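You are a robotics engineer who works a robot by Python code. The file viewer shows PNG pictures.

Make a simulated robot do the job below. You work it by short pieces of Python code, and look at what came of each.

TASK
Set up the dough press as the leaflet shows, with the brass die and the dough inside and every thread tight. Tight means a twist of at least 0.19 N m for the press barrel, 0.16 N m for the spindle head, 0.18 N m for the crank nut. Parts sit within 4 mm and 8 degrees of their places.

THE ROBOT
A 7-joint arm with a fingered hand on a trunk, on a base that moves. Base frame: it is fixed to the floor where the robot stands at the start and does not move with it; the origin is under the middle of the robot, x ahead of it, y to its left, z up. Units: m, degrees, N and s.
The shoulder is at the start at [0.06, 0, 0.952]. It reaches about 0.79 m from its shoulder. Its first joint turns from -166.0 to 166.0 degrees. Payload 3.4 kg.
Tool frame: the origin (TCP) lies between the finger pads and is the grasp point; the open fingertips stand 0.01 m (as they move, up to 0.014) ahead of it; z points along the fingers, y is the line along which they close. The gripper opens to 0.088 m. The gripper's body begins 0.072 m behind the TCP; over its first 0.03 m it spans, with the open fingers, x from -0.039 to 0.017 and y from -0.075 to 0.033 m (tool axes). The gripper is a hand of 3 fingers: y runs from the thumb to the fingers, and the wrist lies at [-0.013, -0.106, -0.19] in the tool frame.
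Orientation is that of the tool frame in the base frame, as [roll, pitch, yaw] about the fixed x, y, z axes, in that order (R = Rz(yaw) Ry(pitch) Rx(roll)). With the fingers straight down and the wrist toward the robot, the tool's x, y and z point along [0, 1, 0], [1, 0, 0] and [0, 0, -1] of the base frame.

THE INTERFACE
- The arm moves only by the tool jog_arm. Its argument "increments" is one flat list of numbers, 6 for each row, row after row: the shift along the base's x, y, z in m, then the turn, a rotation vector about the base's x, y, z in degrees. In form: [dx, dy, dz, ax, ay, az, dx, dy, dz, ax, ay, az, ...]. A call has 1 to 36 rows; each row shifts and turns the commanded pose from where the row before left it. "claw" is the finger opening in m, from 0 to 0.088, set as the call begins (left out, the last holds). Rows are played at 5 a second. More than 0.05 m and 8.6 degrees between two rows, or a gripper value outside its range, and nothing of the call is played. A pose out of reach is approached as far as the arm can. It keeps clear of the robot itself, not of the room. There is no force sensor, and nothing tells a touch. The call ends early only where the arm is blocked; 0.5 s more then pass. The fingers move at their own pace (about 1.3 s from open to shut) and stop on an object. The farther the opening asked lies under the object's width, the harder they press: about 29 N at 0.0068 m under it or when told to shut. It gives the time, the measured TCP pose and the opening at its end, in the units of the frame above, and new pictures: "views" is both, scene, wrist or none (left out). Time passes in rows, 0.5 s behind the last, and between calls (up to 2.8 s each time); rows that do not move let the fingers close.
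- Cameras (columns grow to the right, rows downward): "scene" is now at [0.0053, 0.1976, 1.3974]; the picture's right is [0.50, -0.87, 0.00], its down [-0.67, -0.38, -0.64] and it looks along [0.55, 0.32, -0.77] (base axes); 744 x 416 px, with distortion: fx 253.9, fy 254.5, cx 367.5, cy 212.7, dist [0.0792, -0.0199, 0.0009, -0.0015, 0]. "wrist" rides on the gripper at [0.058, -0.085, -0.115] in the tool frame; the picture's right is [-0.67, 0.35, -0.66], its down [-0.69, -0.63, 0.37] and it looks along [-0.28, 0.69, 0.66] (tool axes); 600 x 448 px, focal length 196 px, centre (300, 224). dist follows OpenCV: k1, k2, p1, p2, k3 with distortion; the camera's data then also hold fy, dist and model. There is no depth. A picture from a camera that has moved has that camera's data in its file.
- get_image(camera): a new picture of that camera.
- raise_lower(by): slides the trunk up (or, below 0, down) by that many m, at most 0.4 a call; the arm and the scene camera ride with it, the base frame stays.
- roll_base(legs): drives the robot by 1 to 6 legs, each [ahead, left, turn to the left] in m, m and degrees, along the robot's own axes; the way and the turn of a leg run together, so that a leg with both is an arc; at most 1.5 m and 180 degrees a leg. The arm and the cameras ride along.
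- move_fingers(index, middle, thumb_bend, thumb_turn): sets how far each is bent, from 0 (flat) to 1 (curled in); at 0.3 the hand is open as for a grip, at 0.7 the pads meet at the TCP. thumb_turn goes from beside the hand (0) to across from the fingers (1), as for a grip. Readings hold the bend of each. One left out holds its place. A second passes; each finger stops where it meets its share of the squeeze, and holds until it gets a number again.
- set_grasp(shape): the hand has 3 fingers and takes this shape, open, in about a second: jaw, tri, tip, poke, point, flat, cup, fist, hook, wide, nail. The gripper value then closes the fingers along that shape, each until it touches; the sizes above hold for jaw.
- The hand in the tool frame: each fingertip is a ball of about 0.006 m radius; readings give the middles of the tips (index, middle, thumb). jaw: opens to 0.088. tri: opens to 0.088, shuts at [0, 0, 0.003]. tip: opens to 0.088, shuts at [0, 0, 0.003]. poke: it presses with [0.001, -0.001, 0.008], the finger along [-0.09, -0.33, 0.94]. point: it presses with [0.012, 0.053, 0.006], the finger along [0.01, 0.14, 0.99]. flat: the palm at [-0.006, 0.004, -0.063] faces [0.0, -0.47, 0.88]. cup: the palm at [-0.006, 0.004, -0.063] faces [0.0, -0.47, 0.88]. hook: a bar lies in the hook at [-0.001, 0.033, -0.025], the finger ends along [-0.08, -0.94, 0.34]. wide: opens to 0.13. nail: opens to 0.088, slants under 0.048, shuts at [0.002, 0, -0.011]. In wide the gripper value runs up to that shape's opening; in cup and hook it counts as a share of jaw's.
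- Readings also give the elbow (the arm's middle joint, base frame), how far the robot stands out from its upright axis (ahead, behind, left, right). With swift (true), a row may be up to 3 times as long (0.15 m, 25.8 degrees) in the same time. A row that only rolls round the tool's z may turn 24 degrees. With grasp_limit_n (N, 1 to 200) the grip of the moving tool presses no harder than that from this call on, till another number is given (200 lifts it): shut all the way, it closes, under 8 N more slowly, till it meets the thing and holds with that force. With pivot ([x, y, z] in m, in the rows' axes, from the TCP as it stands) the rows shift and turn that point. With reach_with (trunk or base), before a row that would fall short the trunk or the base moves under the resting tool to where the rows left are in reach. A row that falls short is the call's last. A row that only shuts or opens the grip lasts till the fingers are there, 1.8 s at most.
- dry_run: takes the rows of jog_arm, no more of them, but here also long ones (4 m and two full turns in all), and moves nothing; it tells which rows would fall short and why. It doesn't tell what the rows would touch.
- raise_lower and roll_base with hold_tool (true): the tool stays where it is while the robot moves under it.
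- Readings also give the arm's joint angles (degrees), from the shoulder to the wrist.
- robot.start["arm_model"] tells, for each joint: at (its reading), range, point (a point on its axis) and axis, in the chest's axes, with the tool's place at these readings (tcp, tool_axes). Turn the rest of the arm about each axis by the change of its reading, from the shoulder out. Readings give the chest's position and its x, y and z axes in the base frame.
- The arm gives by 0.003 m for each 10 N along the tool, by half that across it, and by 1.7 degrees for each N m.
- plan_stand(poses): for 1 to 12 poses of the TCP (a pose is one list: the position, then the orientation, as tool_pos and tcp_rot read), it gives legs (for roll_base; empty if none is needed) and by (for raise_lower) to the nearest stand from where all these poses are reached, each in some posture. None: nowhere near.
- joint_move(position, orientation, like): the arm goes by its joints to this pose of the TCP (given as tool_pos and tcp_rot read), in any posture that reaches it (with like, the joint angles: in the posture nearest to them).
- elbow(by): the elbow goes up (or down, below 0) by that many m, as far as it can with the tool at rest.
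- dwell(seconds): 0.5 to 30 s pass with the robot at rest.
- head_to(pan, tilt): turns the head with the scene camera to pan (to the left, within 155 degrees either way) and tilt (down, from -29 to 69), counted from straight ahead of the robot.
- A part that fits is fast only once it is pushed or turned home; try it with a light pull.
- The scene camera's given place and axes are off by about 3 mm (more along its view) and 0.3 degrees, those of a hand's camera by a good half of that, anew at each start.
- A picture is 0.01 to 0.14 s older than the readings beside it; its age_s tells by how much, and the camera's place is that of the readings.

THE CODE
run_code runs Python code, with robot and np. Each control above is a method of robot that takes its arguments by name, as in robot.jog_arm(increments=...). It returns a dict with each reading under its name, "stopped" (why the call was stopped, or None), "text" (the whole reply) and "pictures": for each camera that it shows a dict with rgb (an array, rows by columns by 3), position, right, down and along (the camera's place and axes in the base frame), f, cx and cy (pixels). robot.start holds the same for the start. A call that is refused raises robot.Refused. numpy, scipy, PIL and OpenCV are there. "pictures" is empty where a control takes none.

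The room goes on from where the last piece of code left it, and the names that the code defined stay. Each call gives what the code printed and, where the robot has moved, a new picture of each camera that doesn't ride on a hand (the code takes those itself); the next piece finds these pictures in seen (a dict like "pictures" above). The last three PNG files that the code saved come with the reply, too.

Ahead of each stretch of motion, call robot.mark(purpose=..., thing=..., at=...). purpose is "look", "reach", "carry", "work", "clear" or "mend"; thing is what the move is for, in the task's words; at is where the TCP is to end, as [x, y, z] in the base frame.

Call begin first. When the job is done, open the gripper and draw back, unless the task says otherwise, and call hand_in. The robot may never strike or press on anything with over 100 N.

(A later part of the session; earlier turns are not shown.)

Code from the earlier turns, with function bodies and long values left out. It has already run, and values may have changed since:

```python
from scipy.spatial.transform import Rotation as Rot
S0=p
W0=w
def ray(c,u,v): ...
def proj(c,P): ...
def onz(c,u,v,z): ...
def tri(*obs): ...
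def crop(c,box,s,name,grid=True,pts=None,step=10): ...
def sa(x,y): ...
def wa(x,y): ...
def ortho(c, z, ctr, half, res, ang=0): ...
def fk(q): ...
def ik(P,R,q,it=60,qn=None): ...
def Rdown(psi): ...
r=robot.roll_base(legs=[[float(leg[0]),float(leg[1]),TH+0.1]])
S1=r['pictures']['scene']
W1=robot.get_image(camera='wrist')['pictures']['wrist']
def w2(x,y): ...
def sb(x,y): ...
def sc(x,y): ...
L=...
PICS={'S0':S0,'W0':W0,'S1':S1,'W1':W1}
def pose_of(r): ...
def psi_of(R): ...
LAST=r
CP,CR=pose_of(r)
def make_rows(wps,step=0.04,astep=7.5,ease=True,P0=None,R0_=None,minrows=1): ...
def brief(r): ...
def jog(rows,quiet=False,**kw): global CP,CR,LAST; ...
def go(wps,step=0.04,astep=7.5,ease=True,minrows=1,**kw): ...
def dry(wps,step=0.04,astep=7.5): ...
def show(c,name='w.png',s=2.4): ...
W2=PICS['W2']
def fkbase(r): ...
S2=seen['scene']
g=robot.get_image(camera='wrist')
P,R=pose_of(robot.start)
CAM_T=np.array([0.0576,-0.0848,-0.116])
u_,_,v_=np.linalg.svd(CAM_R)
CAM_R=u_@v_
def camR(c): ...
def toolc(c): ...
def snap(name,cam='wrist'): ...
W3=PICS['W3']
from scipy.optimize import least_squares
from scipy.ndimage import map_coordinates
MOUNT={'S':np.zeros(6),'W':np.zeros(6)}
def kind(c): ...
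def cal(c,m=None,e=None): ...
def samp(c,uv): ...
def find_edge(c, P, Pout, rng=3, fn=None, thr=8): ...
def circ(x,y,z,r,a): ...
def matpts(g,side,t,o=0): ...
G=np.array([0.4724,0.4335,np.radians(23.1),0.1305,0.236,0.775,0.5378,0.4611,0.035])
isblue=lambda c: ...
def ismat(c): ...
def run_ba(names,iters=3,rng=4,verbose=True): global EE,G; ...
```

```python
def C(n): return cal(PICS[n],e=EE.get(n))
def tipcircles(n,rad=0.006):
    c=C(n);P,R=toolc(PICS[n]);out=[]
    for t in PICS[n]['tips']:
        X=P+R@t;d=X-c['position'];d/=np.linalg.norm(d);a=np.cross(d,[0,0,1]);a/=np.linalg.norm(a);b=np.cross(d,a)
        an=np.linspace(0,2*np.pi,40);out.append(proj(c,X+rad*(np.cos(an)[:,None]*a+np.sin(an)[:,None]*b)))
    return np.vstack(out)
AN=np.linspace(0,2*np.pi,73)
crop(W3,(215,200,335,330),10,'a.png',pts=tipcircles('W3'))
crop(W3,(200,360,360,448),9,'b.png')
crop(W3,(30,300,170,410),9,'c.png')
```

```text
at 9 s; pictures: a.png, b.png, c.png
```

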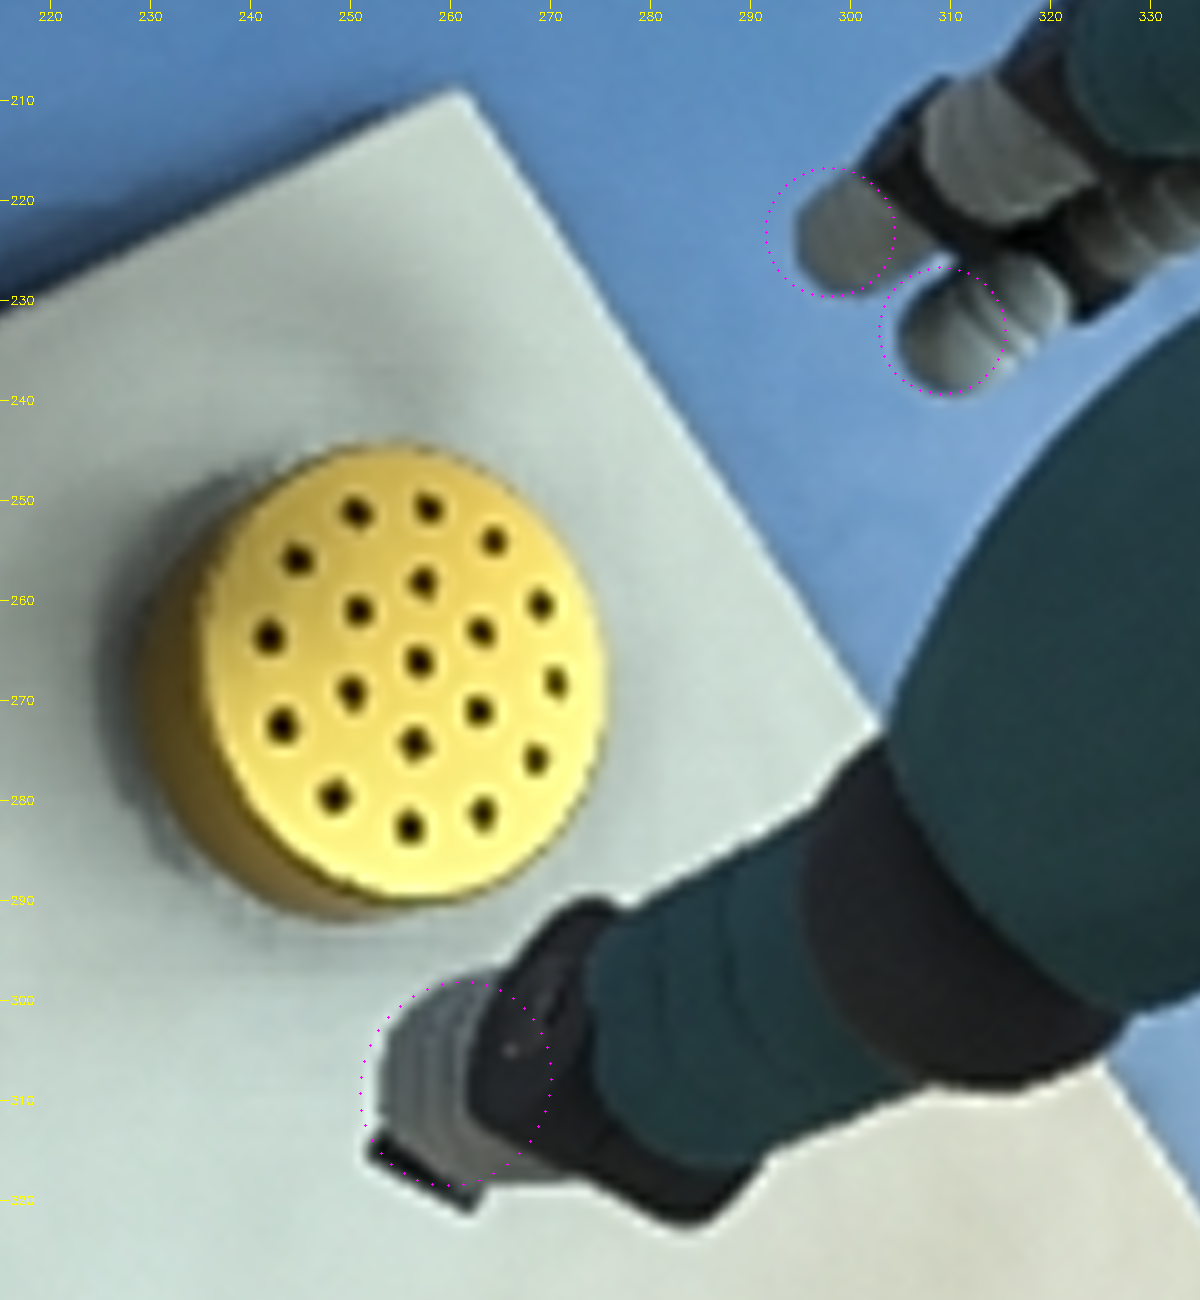

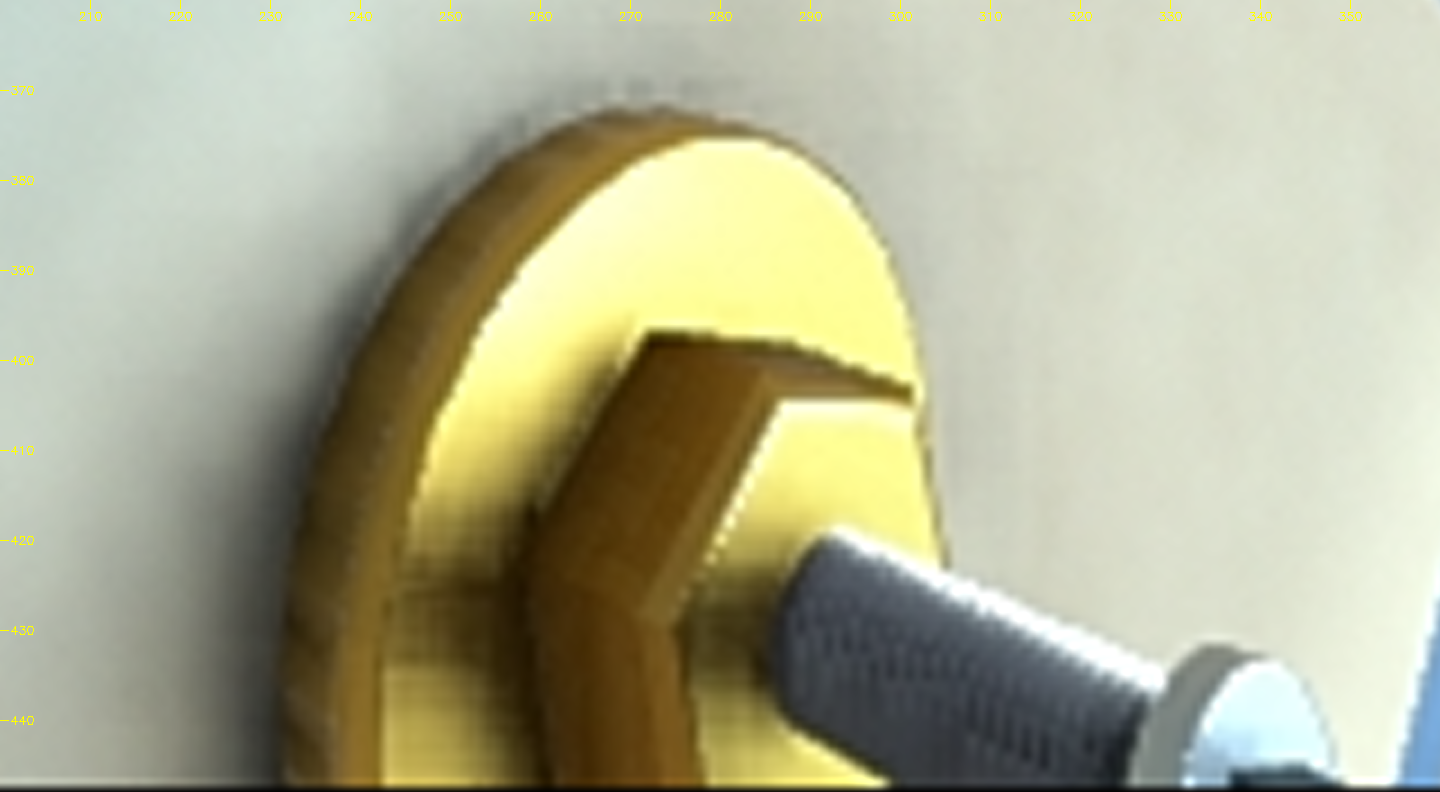

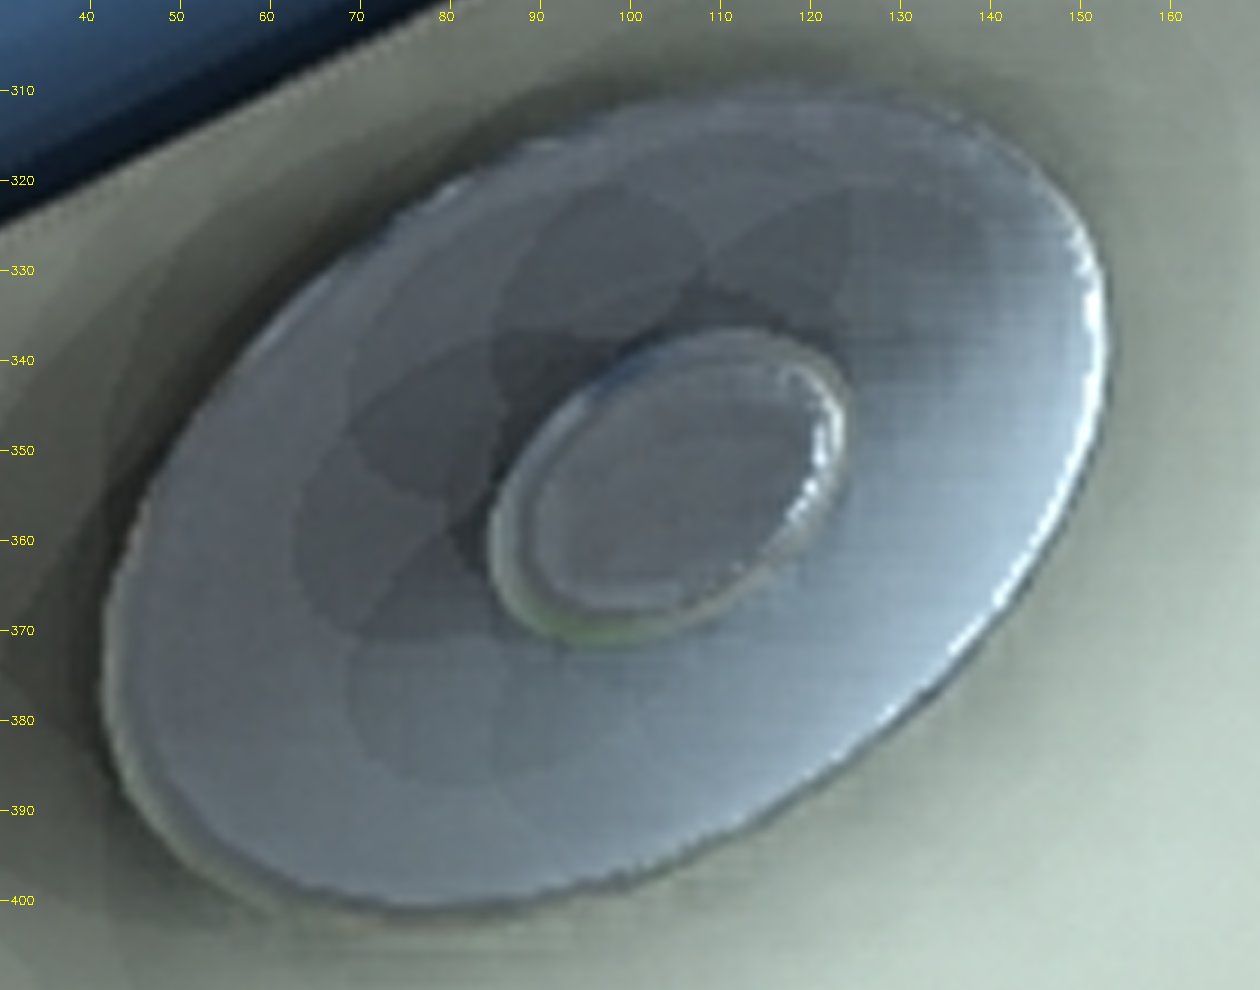

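```python
def T(*obs): return tri(*[(C(n),u,v) for n,u,v in obs])
print(T(('W3',257.0,266.2),('S1',691.7,315.2),('S0',432.4,194.6)))
nm={id(S0):'S0',id(S1):'S1',id(W0):'W0'}
L2={k:[(nm[id(c)],u,v) for c,u,v in o] for k,o in L.items()}
L2['nut'].append(('W2',150+477/9,170+571/9));L2['star'].append(('W2',150+229/9,170+968/9));L2['dough top'].append(('W2',150+625/9,170+215/9));L2['barrel top'].append(('W2',150+995/9,170+635/9))
L2['hub']=[('S1',544,263.9),('W2',150+789/9,170+418/9)];L2['handle top'].append(('W2',150+1106/9,170+397/9));L2['plunger top'].append(('W3',106.5,353.3))
for n,o in L2.items():
    P,e=T(*o);print(n,P,e)
def fit_circle(n,x,y,z,r,amask=None,fn=None,rng=3,fixr=False,iters=3,thr=8,ret=False,c=None):
    c=C(n) if c is None else c
    a=np.radians(np.arange(0,360,3.)) if amask is None else np.radians(np.concatenate([np.arange(a0,a1,2.) for a0,a1 in amask]))
    for it in range(iters):
        E=[];N=[];AA=[]
        for a0,a1 in (amask or [(0,360)]):
            a=np.radians(np.arange(a0,a1,2.))
            e,nn,ok,_,_=find_edge(c,circ(x,y,z,r,a),circ(x,y,z,r+.001,a),rng if it==0 else min(rng,2),fn,thr);E.append(e[ok]);N.append(nn[ok]);AA.append(a[ok])
        E=np.vstack(E);N=np.vstack(N);AA=np.concatenate(AA)
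        f=lambda p:((proj(c,circ(p[0],p[1],z,r if fixr else p[2],AA))-E)*N).sum(1)
        s=least_squares(f,[x,y,r],loss='soft_l1',f_scale=0.3,x_scale=1e-3);x,y=s.x[:2];r=r if fixr else s.x[2]
    print(n,'circle %.4f %.4f z %.4f r %.4f n %d rms %.2f'%(x,y,z,r,len(AA),np.sqrt(np.mean(s.fun**2))))
    return (x,y,z,r)
```

```text
(array([0.6253, 0.2985, 0.7834]), [0.0003, 0.0005, 0.0004])
mat bl [0.5074 0.7029 0.7687] [0.0012, 0.0017, 0.0005]
mat fl [0.2605 0.5981 0.7662] [0.0003, 0.0003]
mat br [0.6937 0.2637 0.7701] [0.0006, 0.0006, 0.0007]
green [0.5459 0.4599 0.7709] [0.001, 0.0007, 0.0016]
die top [0.6261 0.2987 0.7812] [0.0013, 0.0014, 0.0022]
sp tip [0.5034 0.3143 0.8683] [0.001, 0.0008, 0.0017]
sp collar [0.5056 0.3153 0.8456] [0.0004, 0.0004]
ring [0.33   0.7359 0.8437] [0.0009, 0.001, 0.0006]
barrel top [0.4124 0.518  0.8808] [0.0006, 0.0013, 0.0013, 0.001]
dough top [0.4739 0.6058 0.8237] [0.0001, 0.0004, 0.0003, 0.0003]
nut [0.4165 0.5833 0.7838] [0.0006, 0.0014, 0.0009, 0.0004]
star [0.3359 0.5723 0.7845] [0.0006, 0.0005, 0.0001]
plunger top [0.5978 0.4051 0.7963] [0.0011, 0.0007, 0.001, 0.0003]
handle top [0.5295 0.5021 0.8123] [0.0004, 0.0009, 0.0015, 0.0005]
st top bl [0.3865 0.7979 0.8313] [0.0007, 0.0005, 0.0002]
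st top br [0.4139 0.7371 0.8319] [0.001, 0.0009, 0.0007]
st top fr [0.2749 0.6753 0.835 ] [0.0005, 0.0005]
st top fl [0.2502 0.7378 0.8323] [0.0003, 0.0003]
st base br [0.446  0.7065 0.7675] [0.0018, 0.001, 0.0022]
st base fr [0.2756 0.6302 0.7714] [0.0011, 0.0011]
hub [0.4899 0.5539 0.7814] [0.0004, 0.0004]
at 9 s; pictures: none, as the robot has not moved
```

```python
d=fit_circle('W3',0.6253,0.2985,0.7834,0.022,fn=lambda c:c[...,0]-0.6*c[...,2])
pts=[proj(C('W3'),circ(*d,AN))]
for z in (0.768,0.770):
    pts.append(proj(C('W3'),circ(d[0],d[1],z,d[3]+.0005,AN)))
crop(W3,(220,238,285,298),18,'a.png',pts=np.vstack(pts))
fit_circle('W2',0.3359,0.5723,0.7845,0.022)
```

```text
W3 circle 0.6255 0.2986 z 0.7834 r 0.0219 n 180 rms 0.26
W2 circle 0.3366 0.5717 z 0.7845 r 0.0223 n 179 rms 0.40
at 9 s; pictures: a.png
```

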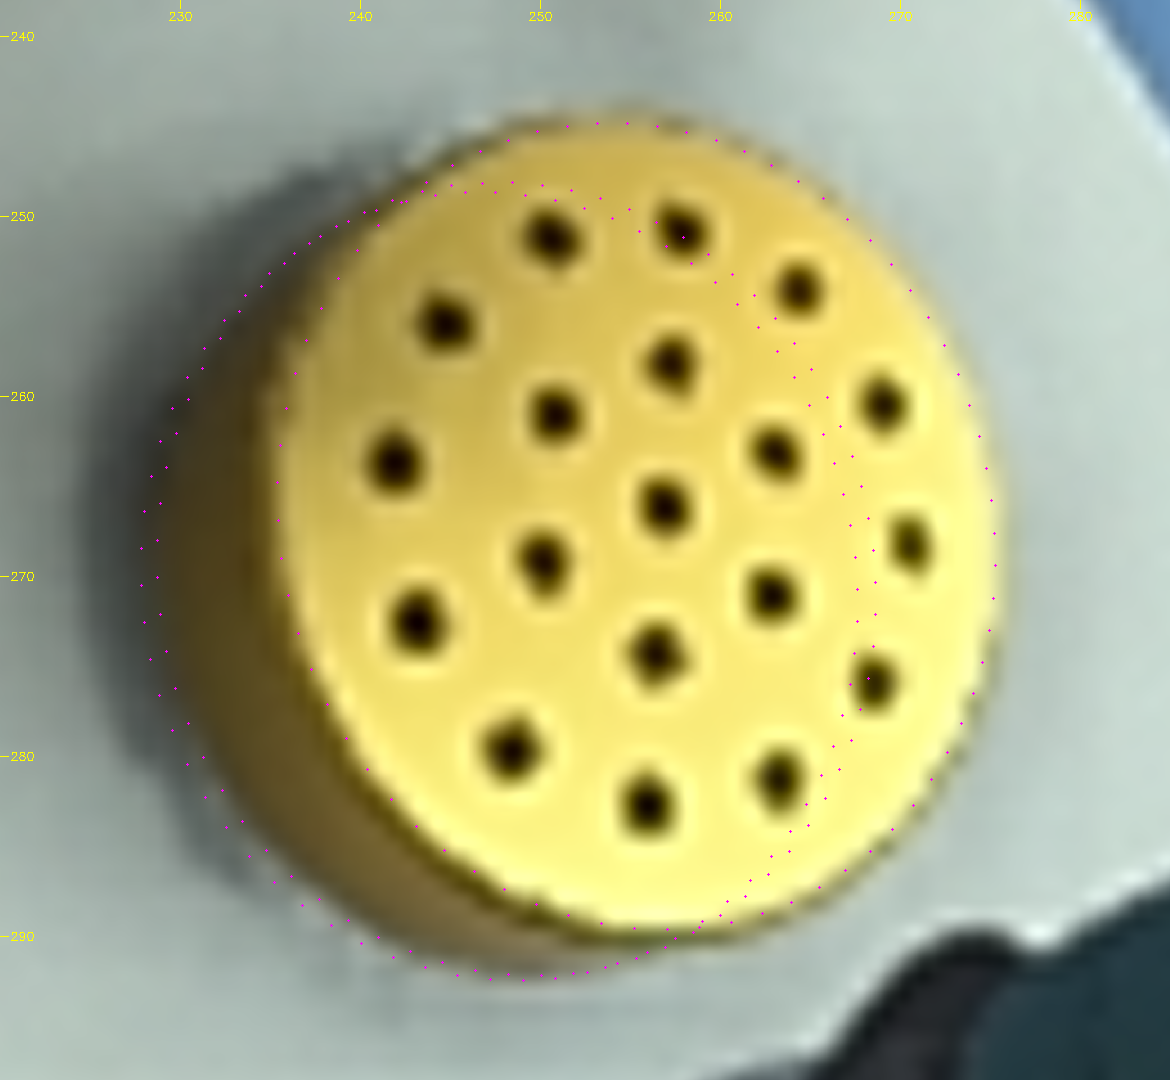

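```python
def err(n):
    c=PICS[n];return toolc(c)[0]-c['cmd'][0]
Rg=Rdown(-50);Pg=np.array([0.6255,0.2986,0.7835])-Rg@np.array([-0.001,0,0])
robot.mark(purpose='reach',thing='brass die',at=Pg.tolist())
e=err('W3')
go([(Pg-e+[0,0,0.02],Rg),(Pg-e,Rg)],step=0.014,claw=0.062)
c=snap('W4')
print(T(('W3',257.0,266.2),('S1',691.7,315.2)))
crop(c,(215,200,345,330),9,'a.png',pts=np.vstack([tipcircles('W4'),proj(C('W4'),circ(*d,AN))]))
```

```text
t 10.5 pos [0.6262 0.2982 0.7812] psi -50.1 rot [180.0, -0.1, 39.9] w 0.0635 stop None 
   err mm [ 2.3 -0.  -0.8] rot err [ 0.06 -0.08 -0.1 ] q [-124.3, -61.6, -128.5, 69.4, -87.0, 61.2, 85.9] 
   tips [[0.0048, 0.0362, 0.0046], [-0.0095, 0.0368, 0.0017], [0.0, -0.0384, 0.0031]] bend [0.42, 0.42, 0.41, 0.99]
W4 rest pose [0.6261 0.2989 0.7818] psi -50.14 err mm [ 2.2  0.7 -0.2] rot err [-0.06  0.05 -0.14]
(array([0.6256, 0.298 , 0.7827]), [0.0001, 0.0001])
at 10 s; pictures: scene, a.png
```

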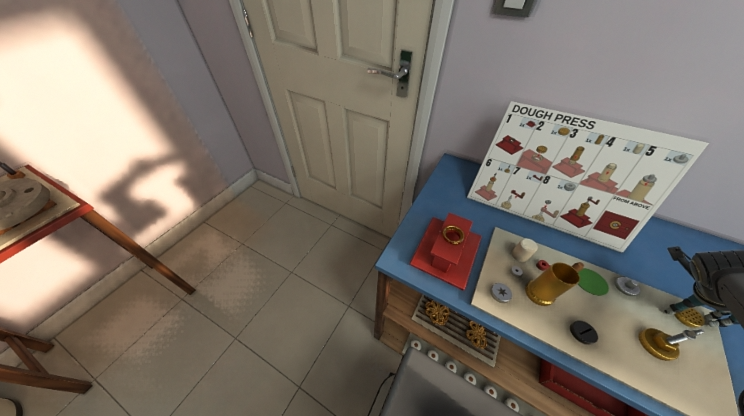

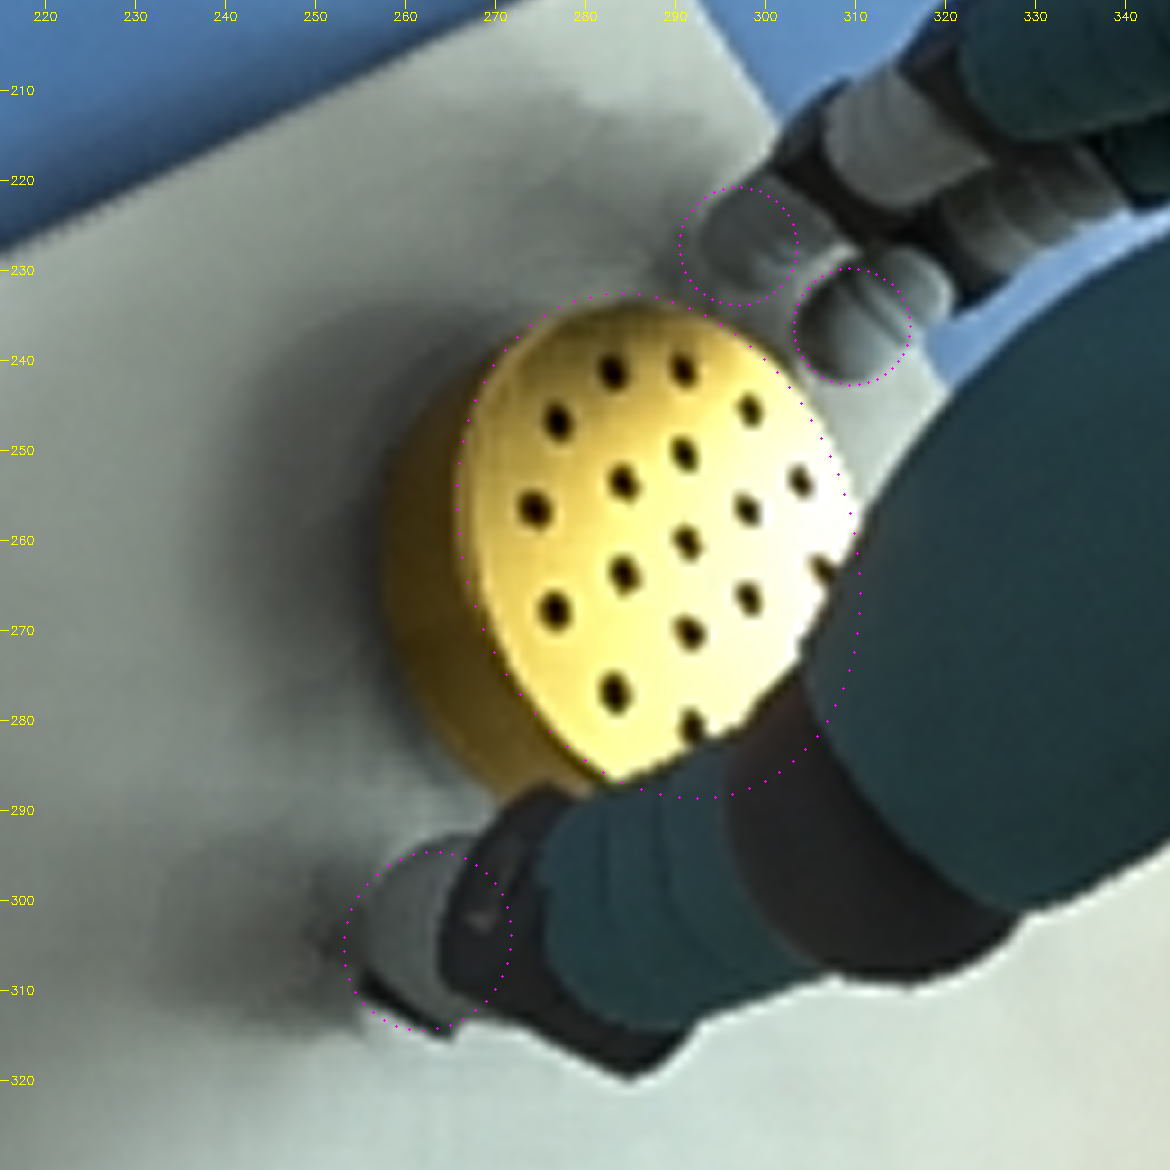

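```python
print(T(('W3',257.0,266.2),('S1',691.7,315.2),('W4',215+687/9,200+542/9)))
Z6=[0]*6
jog(Z6,claw=0.0,grasp_limit_n=14)
c=snap('W5')
crop(c,(215,200,345,330),9,'a.png',pts=np.vstack([tipcircles('W5'),proj(C('W5'),circ(*d,AN))]))
```

```text
(array([0.625 , 0.2982, 0.7835]), [0.0006, 0.0003, 0.0006])
t 12.2 pos [0.6262 0.2981 0.781 ] psi -50.0 rot [179.9, -0.2, 40.0] w 0.0387 stop None 
   err mm [ 2.3 -0.1 -1. ] rot err [ 0.05 -0.22 -0.  ] q [-124.3, -61.6, -128.5, 69.4, -87.1, 61.2, 86.0] 
   tips [[0.0061, 0.0244, 0.002], [-0.0089, 0.0232, 0.0021], [0.0005, -0.0284, 0.0023]] bend [0.53, 0.54, 0.52, 1.0]
W5 rest pose [0.6261 0.2988 0.7816] psi -50.18 err mm [ 2.2  0.5 -0.4] rot err [-0.06  0.05 -0.18]
at 12 s; pictures: scene, a.png
```

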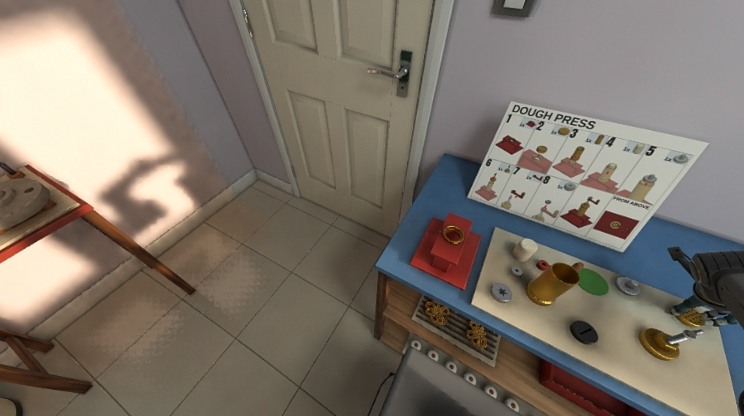

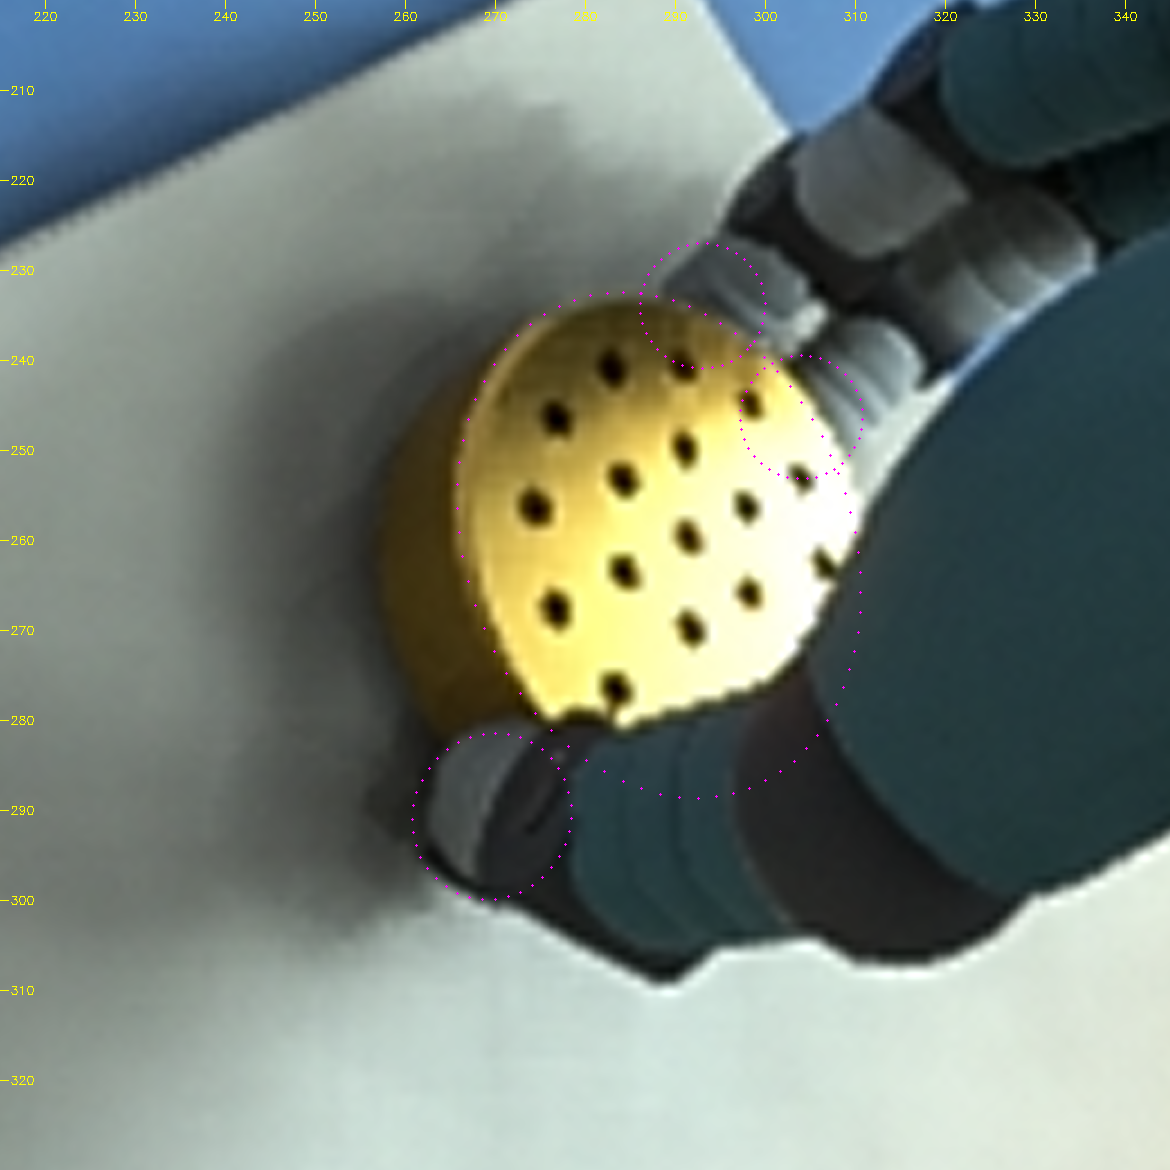

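```python
RING=np.array([0.330,0.7359,0.8437])
robot.mark(purpose='carry',thing='brass die',at=[0.330,0.736,0.852])
wp=[(CP+[0,0,0.05],Rdown(-50)),([0.59,0.35,0.93],Rdown(-42)),([0.48,0.515,0.96],Rdown(-15)),([0.36,0.69,0.93],Rdown(15)),([0.329,0.736,0.895],Rdown(20))]
dry(wp)
go(wp,step=0.035)
c=snap('W6');show(c)
print(LAST['text'])
```

```text
every row is in reach
fingertips at the last pose, as now bent (base frame): [[0.35, 0.75, 0.892], [0.355, 0.736, 0.892], [0.303, 0.726, 0.892]]
t 16.8 pos [0.3298 0.7359 0.8963] psi 19.8 rot [-179.9, -0.3, 109.8] w 0.0363 stop None 
   err mm [ 0.8 -0.1  1.3] rot err [ 0.25  0.2  -0.2 ] q [-138.4, -23.1, -96.4, 114.9, -66.3, 49.7, 79.3] 
   tips [[0.0049, 0.0241, 0.003], [-0.0093, 0.024, 0.0037], [0.0014, -0.028, 0.0027]] bend [0.53, 0.54, 0.52, 1.0]
W6 rest pose [0.3297 0.7355 0.8956] psi 19.76 err mm [ 0.7 -0.5  0.6] rot err [ 0.02  0.17 -0.24]
time: 16.8
tool_pos: [0.3298, 0.7359, 0.8963]
tcp_rot: [-179.9, -0.3, 109.8]
width: 0.0363
shape: jaw
bend: [0.53, 0.54, 0.52, 1.0]
fingertips: [[0.0049, 0.0241, 0.003], [-0.0093, 0.024, 0.0037], [0.0014, -0.028, 0.0027]]
joint angles: [-138.4, -23.1, -96.4, 114.9, -66.3, 49.7, 79.3]
elbow: [0.1528, 0.4015, 1.1925]
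joints allow a turn about the tool's z of: [50.0, -150.0]
trunk travel left (down, up): [-0.425, 0.165]
robot x, y, heading: [-0.0162, 0.3813, 23.0]
stands out: [0.51, 0.258, 0.272, 0.264]
chest position: [-0.0155, 0.3819, 0.9515]
chest axes: [[0.9195, 0.3931, 0.0002], [-0.3931, 0.9195, -0.0007], [-0.0005, 0.0006, 1.0]]
head pan, tilt: [29.8, 50.3]
at 17 s; pictures: scene, w.png
```

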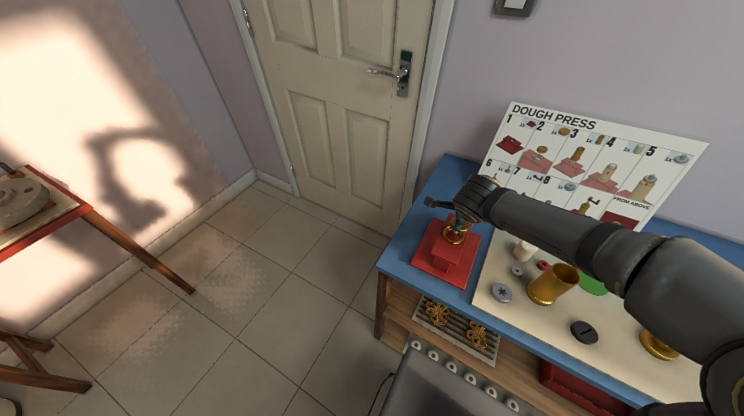

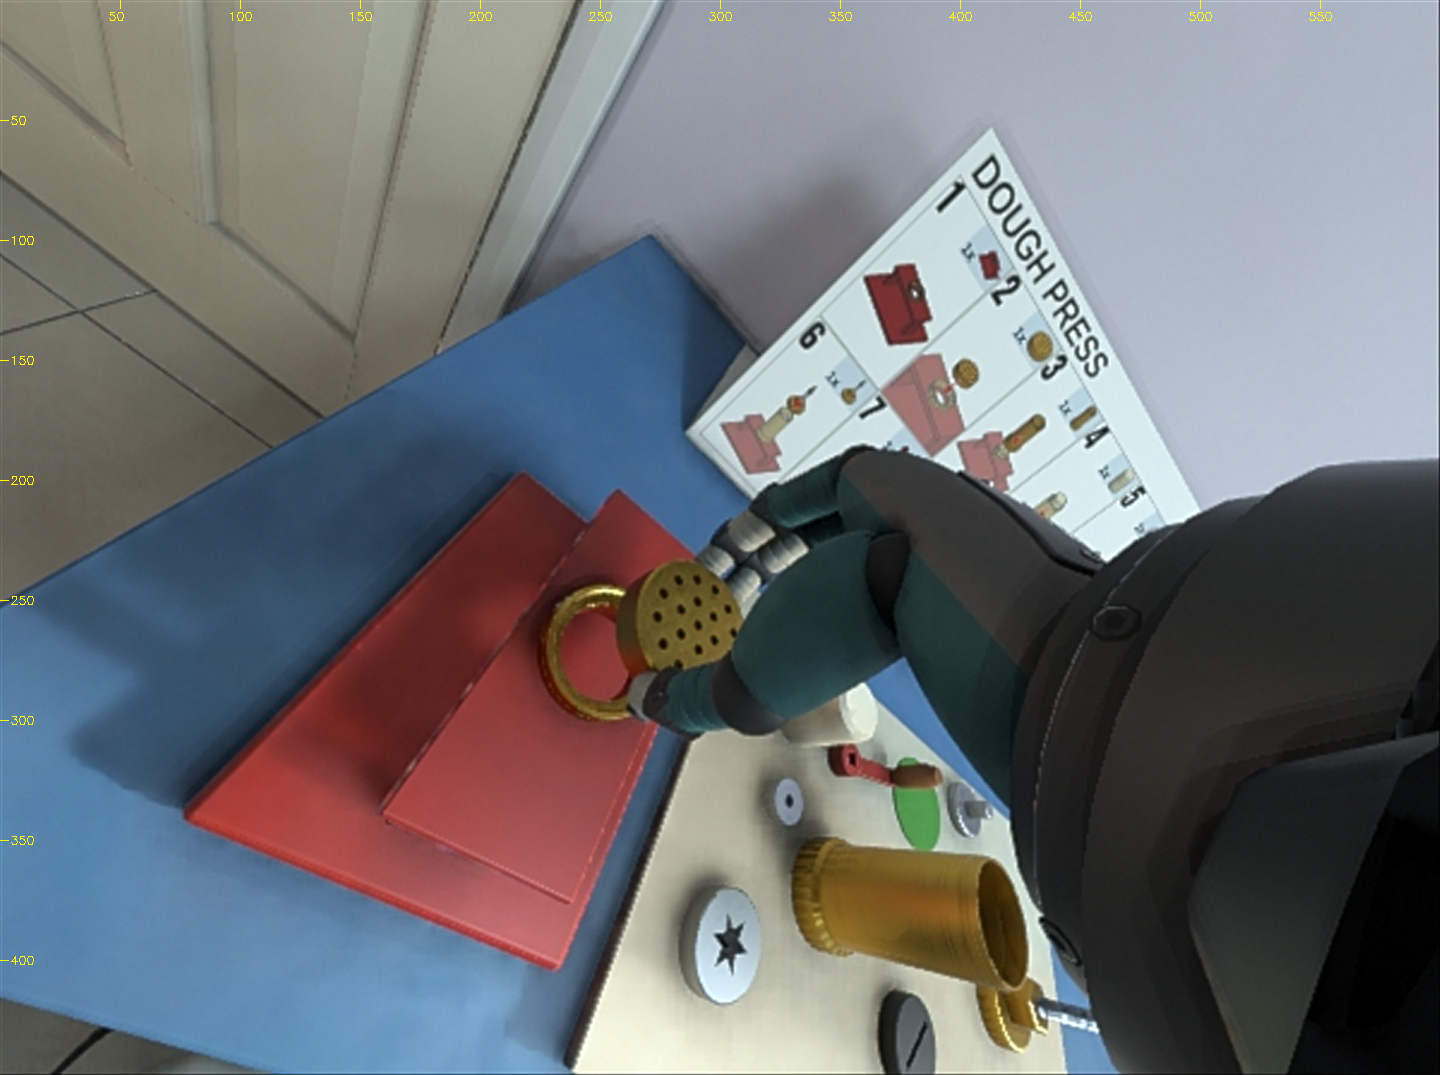

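```python
run_ba(['S0','S1','S2','S3','W0','W1','W2','W3','W4','W6'],rng=3)
c=PICS['W6']
crop(c,(215,222,320,312),13,'a.png')
crop(c,(280,275,440,425),8,'b.png')
crop(W0,(60,40,125,95),16,'c.png')
```

```text
G [0.4776 0.431  0.4021 0.1346 0.2391 0.7682 0.5481 0.4613 0.0366] th 23.036495871182254 sd z 0.001871086861962287 bias [0.1163 0.1391]
S mm [2.63 1.86 3.79] deg [ 0.097  0.128 -0.08 ] sd [1.17 1.74 1.75] [0.093 0.075 0.076]
W mm [ 0.92  1.16 -1.89] deg [-0.101  0.003 -0.023] sd [1.38 1.12 1.42] [0.072 0.077 0.071]
S0 [-0.04 -0.11 -0.03] [ 0.009 -0.    -0.009] [(0, 87, -0.07, 0.45), (1, 8, -0.19, 0.09), (2, 24, 0.1, 0.11), (3, 50, -0.01, 0.16), (4, 45, 0.04, 0.14)]
S1 [-0.17 -0.06  0.09] [ 0.004 -0.02  -0.019] [(0, 85, 0.0, 0.2), (2, 5, 0.02, 0.11), (3, 41, 0.01, 0.13), (4, 35, -0.08, 0.15)]
S2 [0.13 0.12 0.01] [-0.009  0.01   0.013] [(0, 62, 0.01, 0.23), (2, 4, -0.17, 0.08), (3, 23, -0.01, 0.13), (4, 35, -0.06, 0.15)]
S3 [0.15 0.1  0.03] [-0.     0.014  0.012] [(0, 65, 0.01, 0.28), (2, 4, -0.16, 0.11), (3, 41, -0.01, 0.15), (4, 15, 0.01, 0.19)]
W0 [ 0.11  0.28 -0.76] [-0.023  0.018 -0.067] [(0, 64, -0.08, 0.36), (1, 80, -0.02, 0.12), (2, 50, 0.05, 0.06), (3, 37, 0.11, 0.19), (4, 43, 0.1, 0.18)]
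W1 [0.05 0.03 0.06] [ 0.005 -0.001  0.012] [(0, 4, 0.06, 0.06), (1, 75, -0.0, 0.09), (2, 5, -0.18, 0.13), (3, 43, -0.08, 0.5)]
W2 [ 0.43 -0.79  0.65] [0.077 0.013 0.072] [(0, 62, 0.06, 0.12), (1, 90, 0.01, 0.16), (2, 13, -0.17, 0.12), (3, 15, -0.14, 0.14), (4, 28, -0.05, 0.17)]
W3 [ 0.33  0.68 -0.08] [-0.029  0.013 -0.006] [(0, 10, -0.05, 0.07), (1, 13, 0.02, 0.13), (3, 40, -0.01, 0.13)]
W4 [-0.42 -0.33 -0.07] [ 0.018 -0.017 -0.002] [(0, 23, 0.03, 0.14), (3, 34, -0.01, 0.14)]
W6 [-0.45  0.16  0.02] [-0.042 -0.026 -0.008] [(0, 44, -0.12, 0.36), (3, 13, 0.19, 0.17), (4, 29, -0.07, 0.26)]
at 17 s; pictures: a.png, b.png, c.png
```

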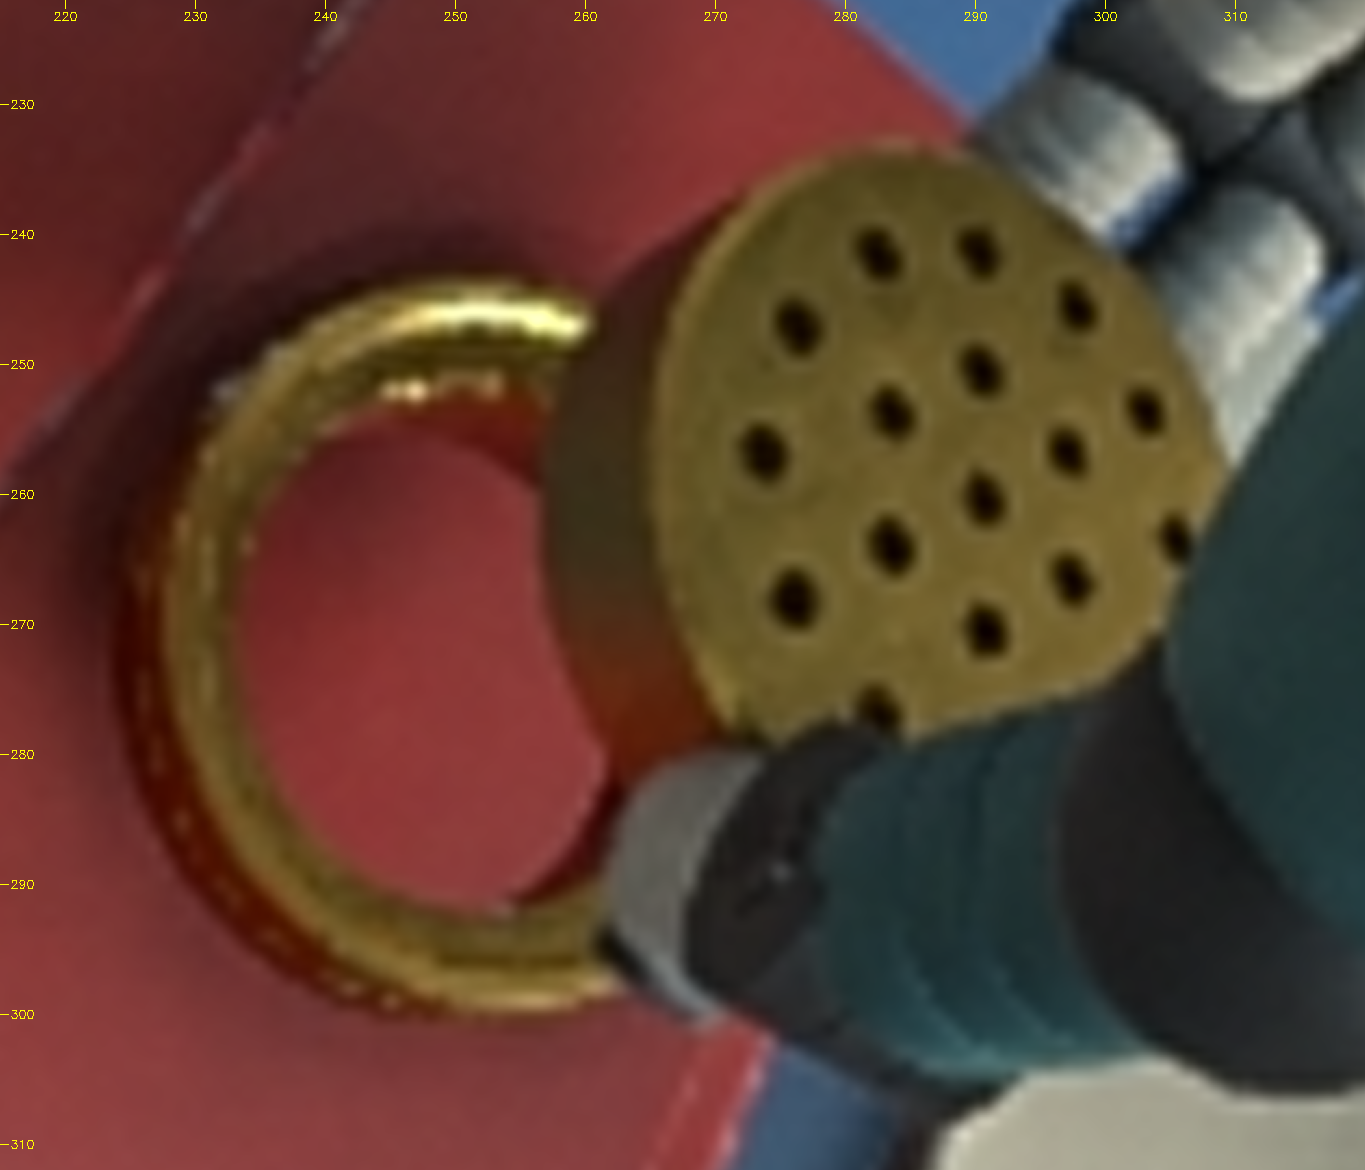

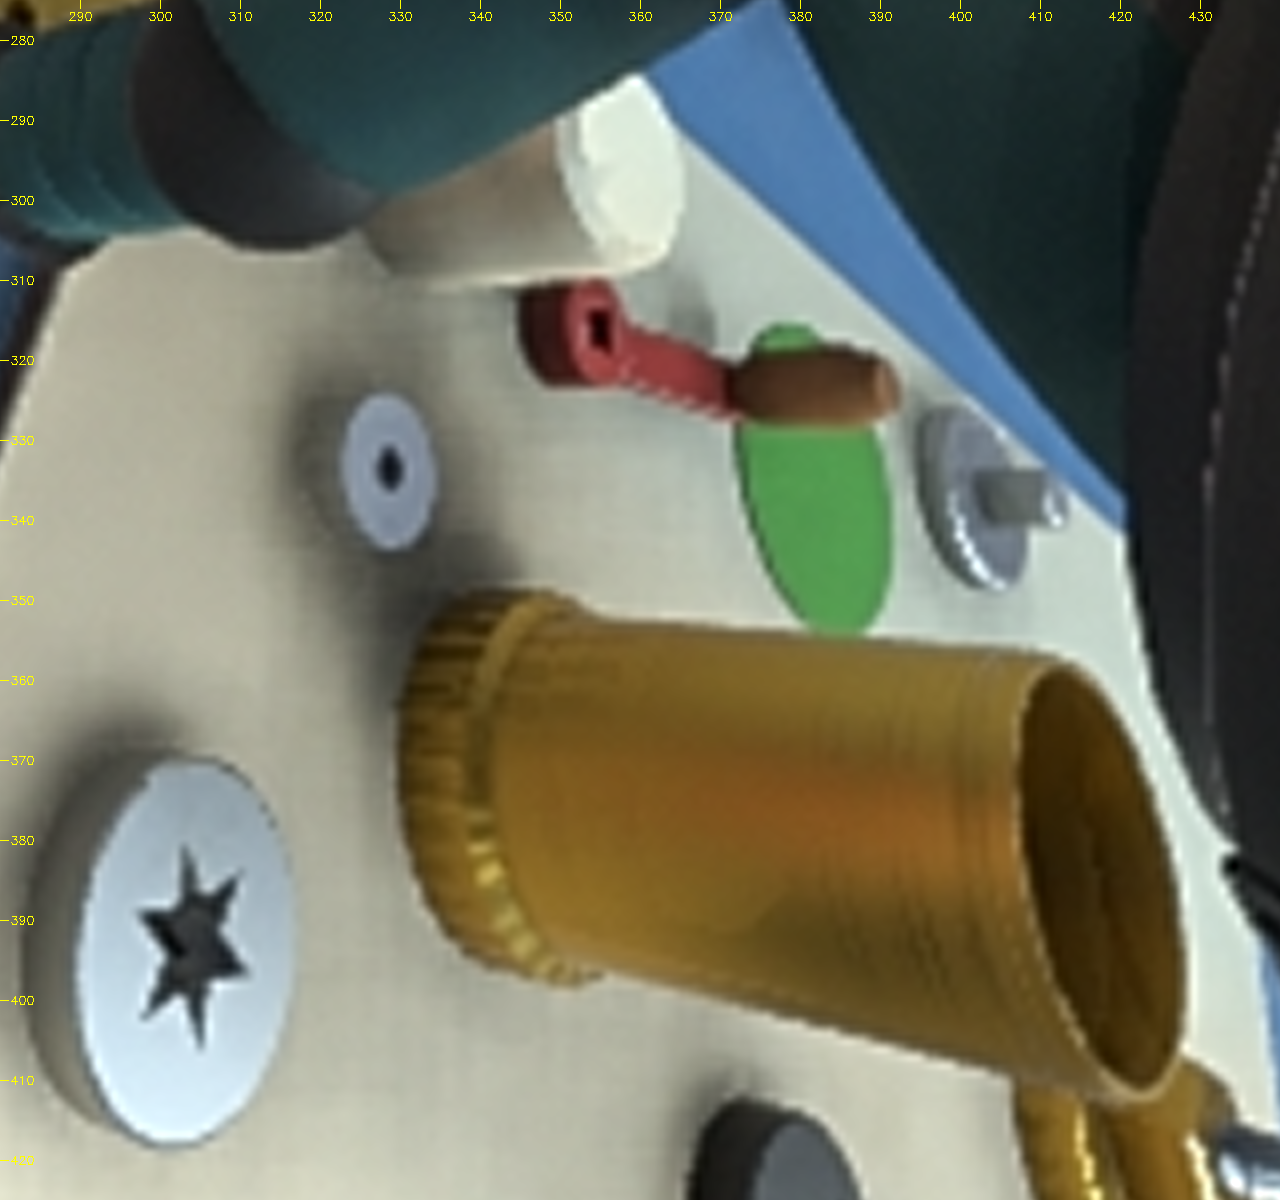

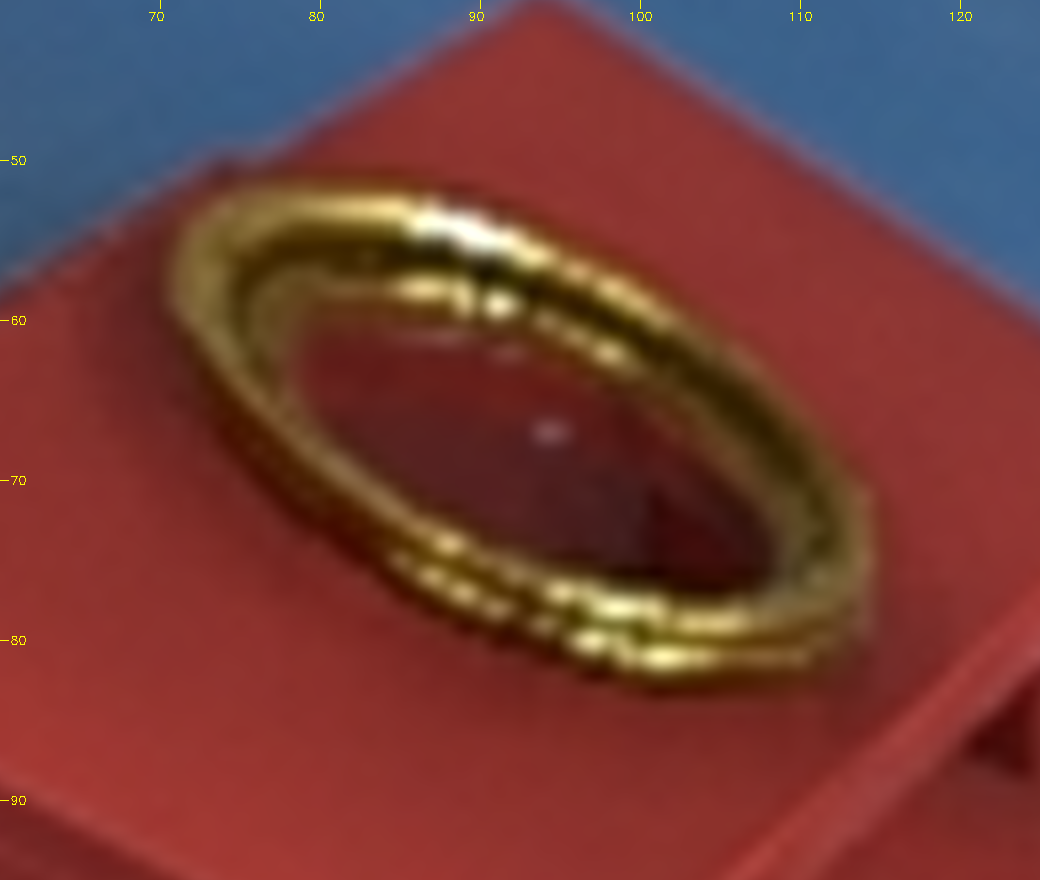

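```python
def mfit(views,p,fn=None,rng=2.5,iters=3,thr=8,fix=(),sign=1,verbose=True):
    # views: list of (name, [(a0,a1)...]) ; p=(x,y,z,r)
    p=np.array(p,float);free=[i for i in range(4) if i not in fix]
    for it in range(iters):
        obs=[]
        for n,am in views:
            c=C(n) if isinstance(n,str) else n
            for a0,a1 in (am or [(0,360)]):
                a=np.radians(np.arange(a0,a1,2.5))
                e,nn,ok,_,_=find_edge(c,circ(*p,a),circ(*p[:3],p[3]+sign*.001,a),rng if it==0 else min(rng,1.75),fn,thr)
                if ok.sum()>1: obs.append((c,a[ok],e[ok],nn[ok]))
        def f(x):
            q=p.copy();q[free]=x
            return np.concatenate([((proj(c,circ(*q,a))-e)*nn).sum(1) for c,a,e,nn in obs])
        s=least_squares(f,p[free],loss='soft_l1',f_scale=0.25,x_scale=1e-3);p[free]=s.x
    if verbose: print('fit',p,'n',len(s.fun),'rms %.2f'%np.sqrt(np.mean(s.fun**2)))
    return p
fG=lambda c:np.minimum(c[...,1],110)
ro=mfit([('W6',[(20,215)]),('W2',[(-120,40)]),('W0',[(-20,150)])],(0.330,0.7359,0.842,0.0265),fn=fG)
ro6=mfit([('W6',[(20,215)])],ro,fn=fG,fix=(2,))
def over(n,box,s,name,circs,extra=None):
    c=C(n);pts=[proj(c,circ(*q,np.linspace(0,2*np.pi,121))) for q in circs]
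    if extra is not None: pts.append(proj(c,extra))
    return crop(PICS[n],box,s,name,pts=np.vstack(pts))
over('W6',(215,222,320,312),13,'a.png',[ro,(*ro[:3],0.023)])
over('W2',(0,140,90,220),13,'b.png',[ro,(*ro[:3],0.023)])
def w6(x,y): return ('W6',x/2.4,y/2.4)
def w2b(x,y): return ('W2',x/2.4,y/2.4)
cs=[]
for k,ex in (('st top bl',[w6(618,489),w2b(60,277)]),('st top br',[w2b(262,355)]),('st top fr',[w6(571,900),w2b(88,641)]),('st top fl',[w6(381,809)])):
    P,e=T(*(L2[k]+ex));print(k,P,e);cs.append(P)
print(np.mean(cs,0))
def intool(n,P):
    t,R=toolc(PICS[n]);return R.T@(np.array(P)-t)
for n,(u,v) in (('W4',(215+687/9,200+542/9)),('W5',(215+687/9,200+537/9)),('W6',(215+984/13,222+501/13))):
    t,R=toolc(PICS[n]);P=onz(C(n),u,v,t[2]+0.0016);print(n,P,intool(n,P))
```

```text
fit [0.3309 0.7377 0.8425 0.0268] n 187 rms 0.44
fit [0.3304 0.7384 0.8425 0.0264] n 71 rms 0.35
st top bl [0.3871 0.799  0.8307] [0.001, 0.0007, 0.0002, 0.0005, 0.0006]
st top br [0.4141 0.7372 0.8318] [0.0008, 0.0011, 0.0005, 0.0004]
st top fr [0.2752 0.6758 0.8333] [0.0002, 0.0014, 0.0012, 0.0019]
st top fl [0.2491 0.7379 0.8332] [0.0005, 0.001, 0.0014]
[0.3314 0.7375 0.8323]
W4 [0.6253 0.2985 0.7834] [-0.0009 -0.0003 -0.0016]
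W5 [0.6252 0.2978 0.7832] [-0.0013  0.0002 -0.0016]
W6 [0.3286 0.7343 0.8972] [-0.0008 -0.0015 -0.0016]
at 17 s; pictures: a.png, b.png
```

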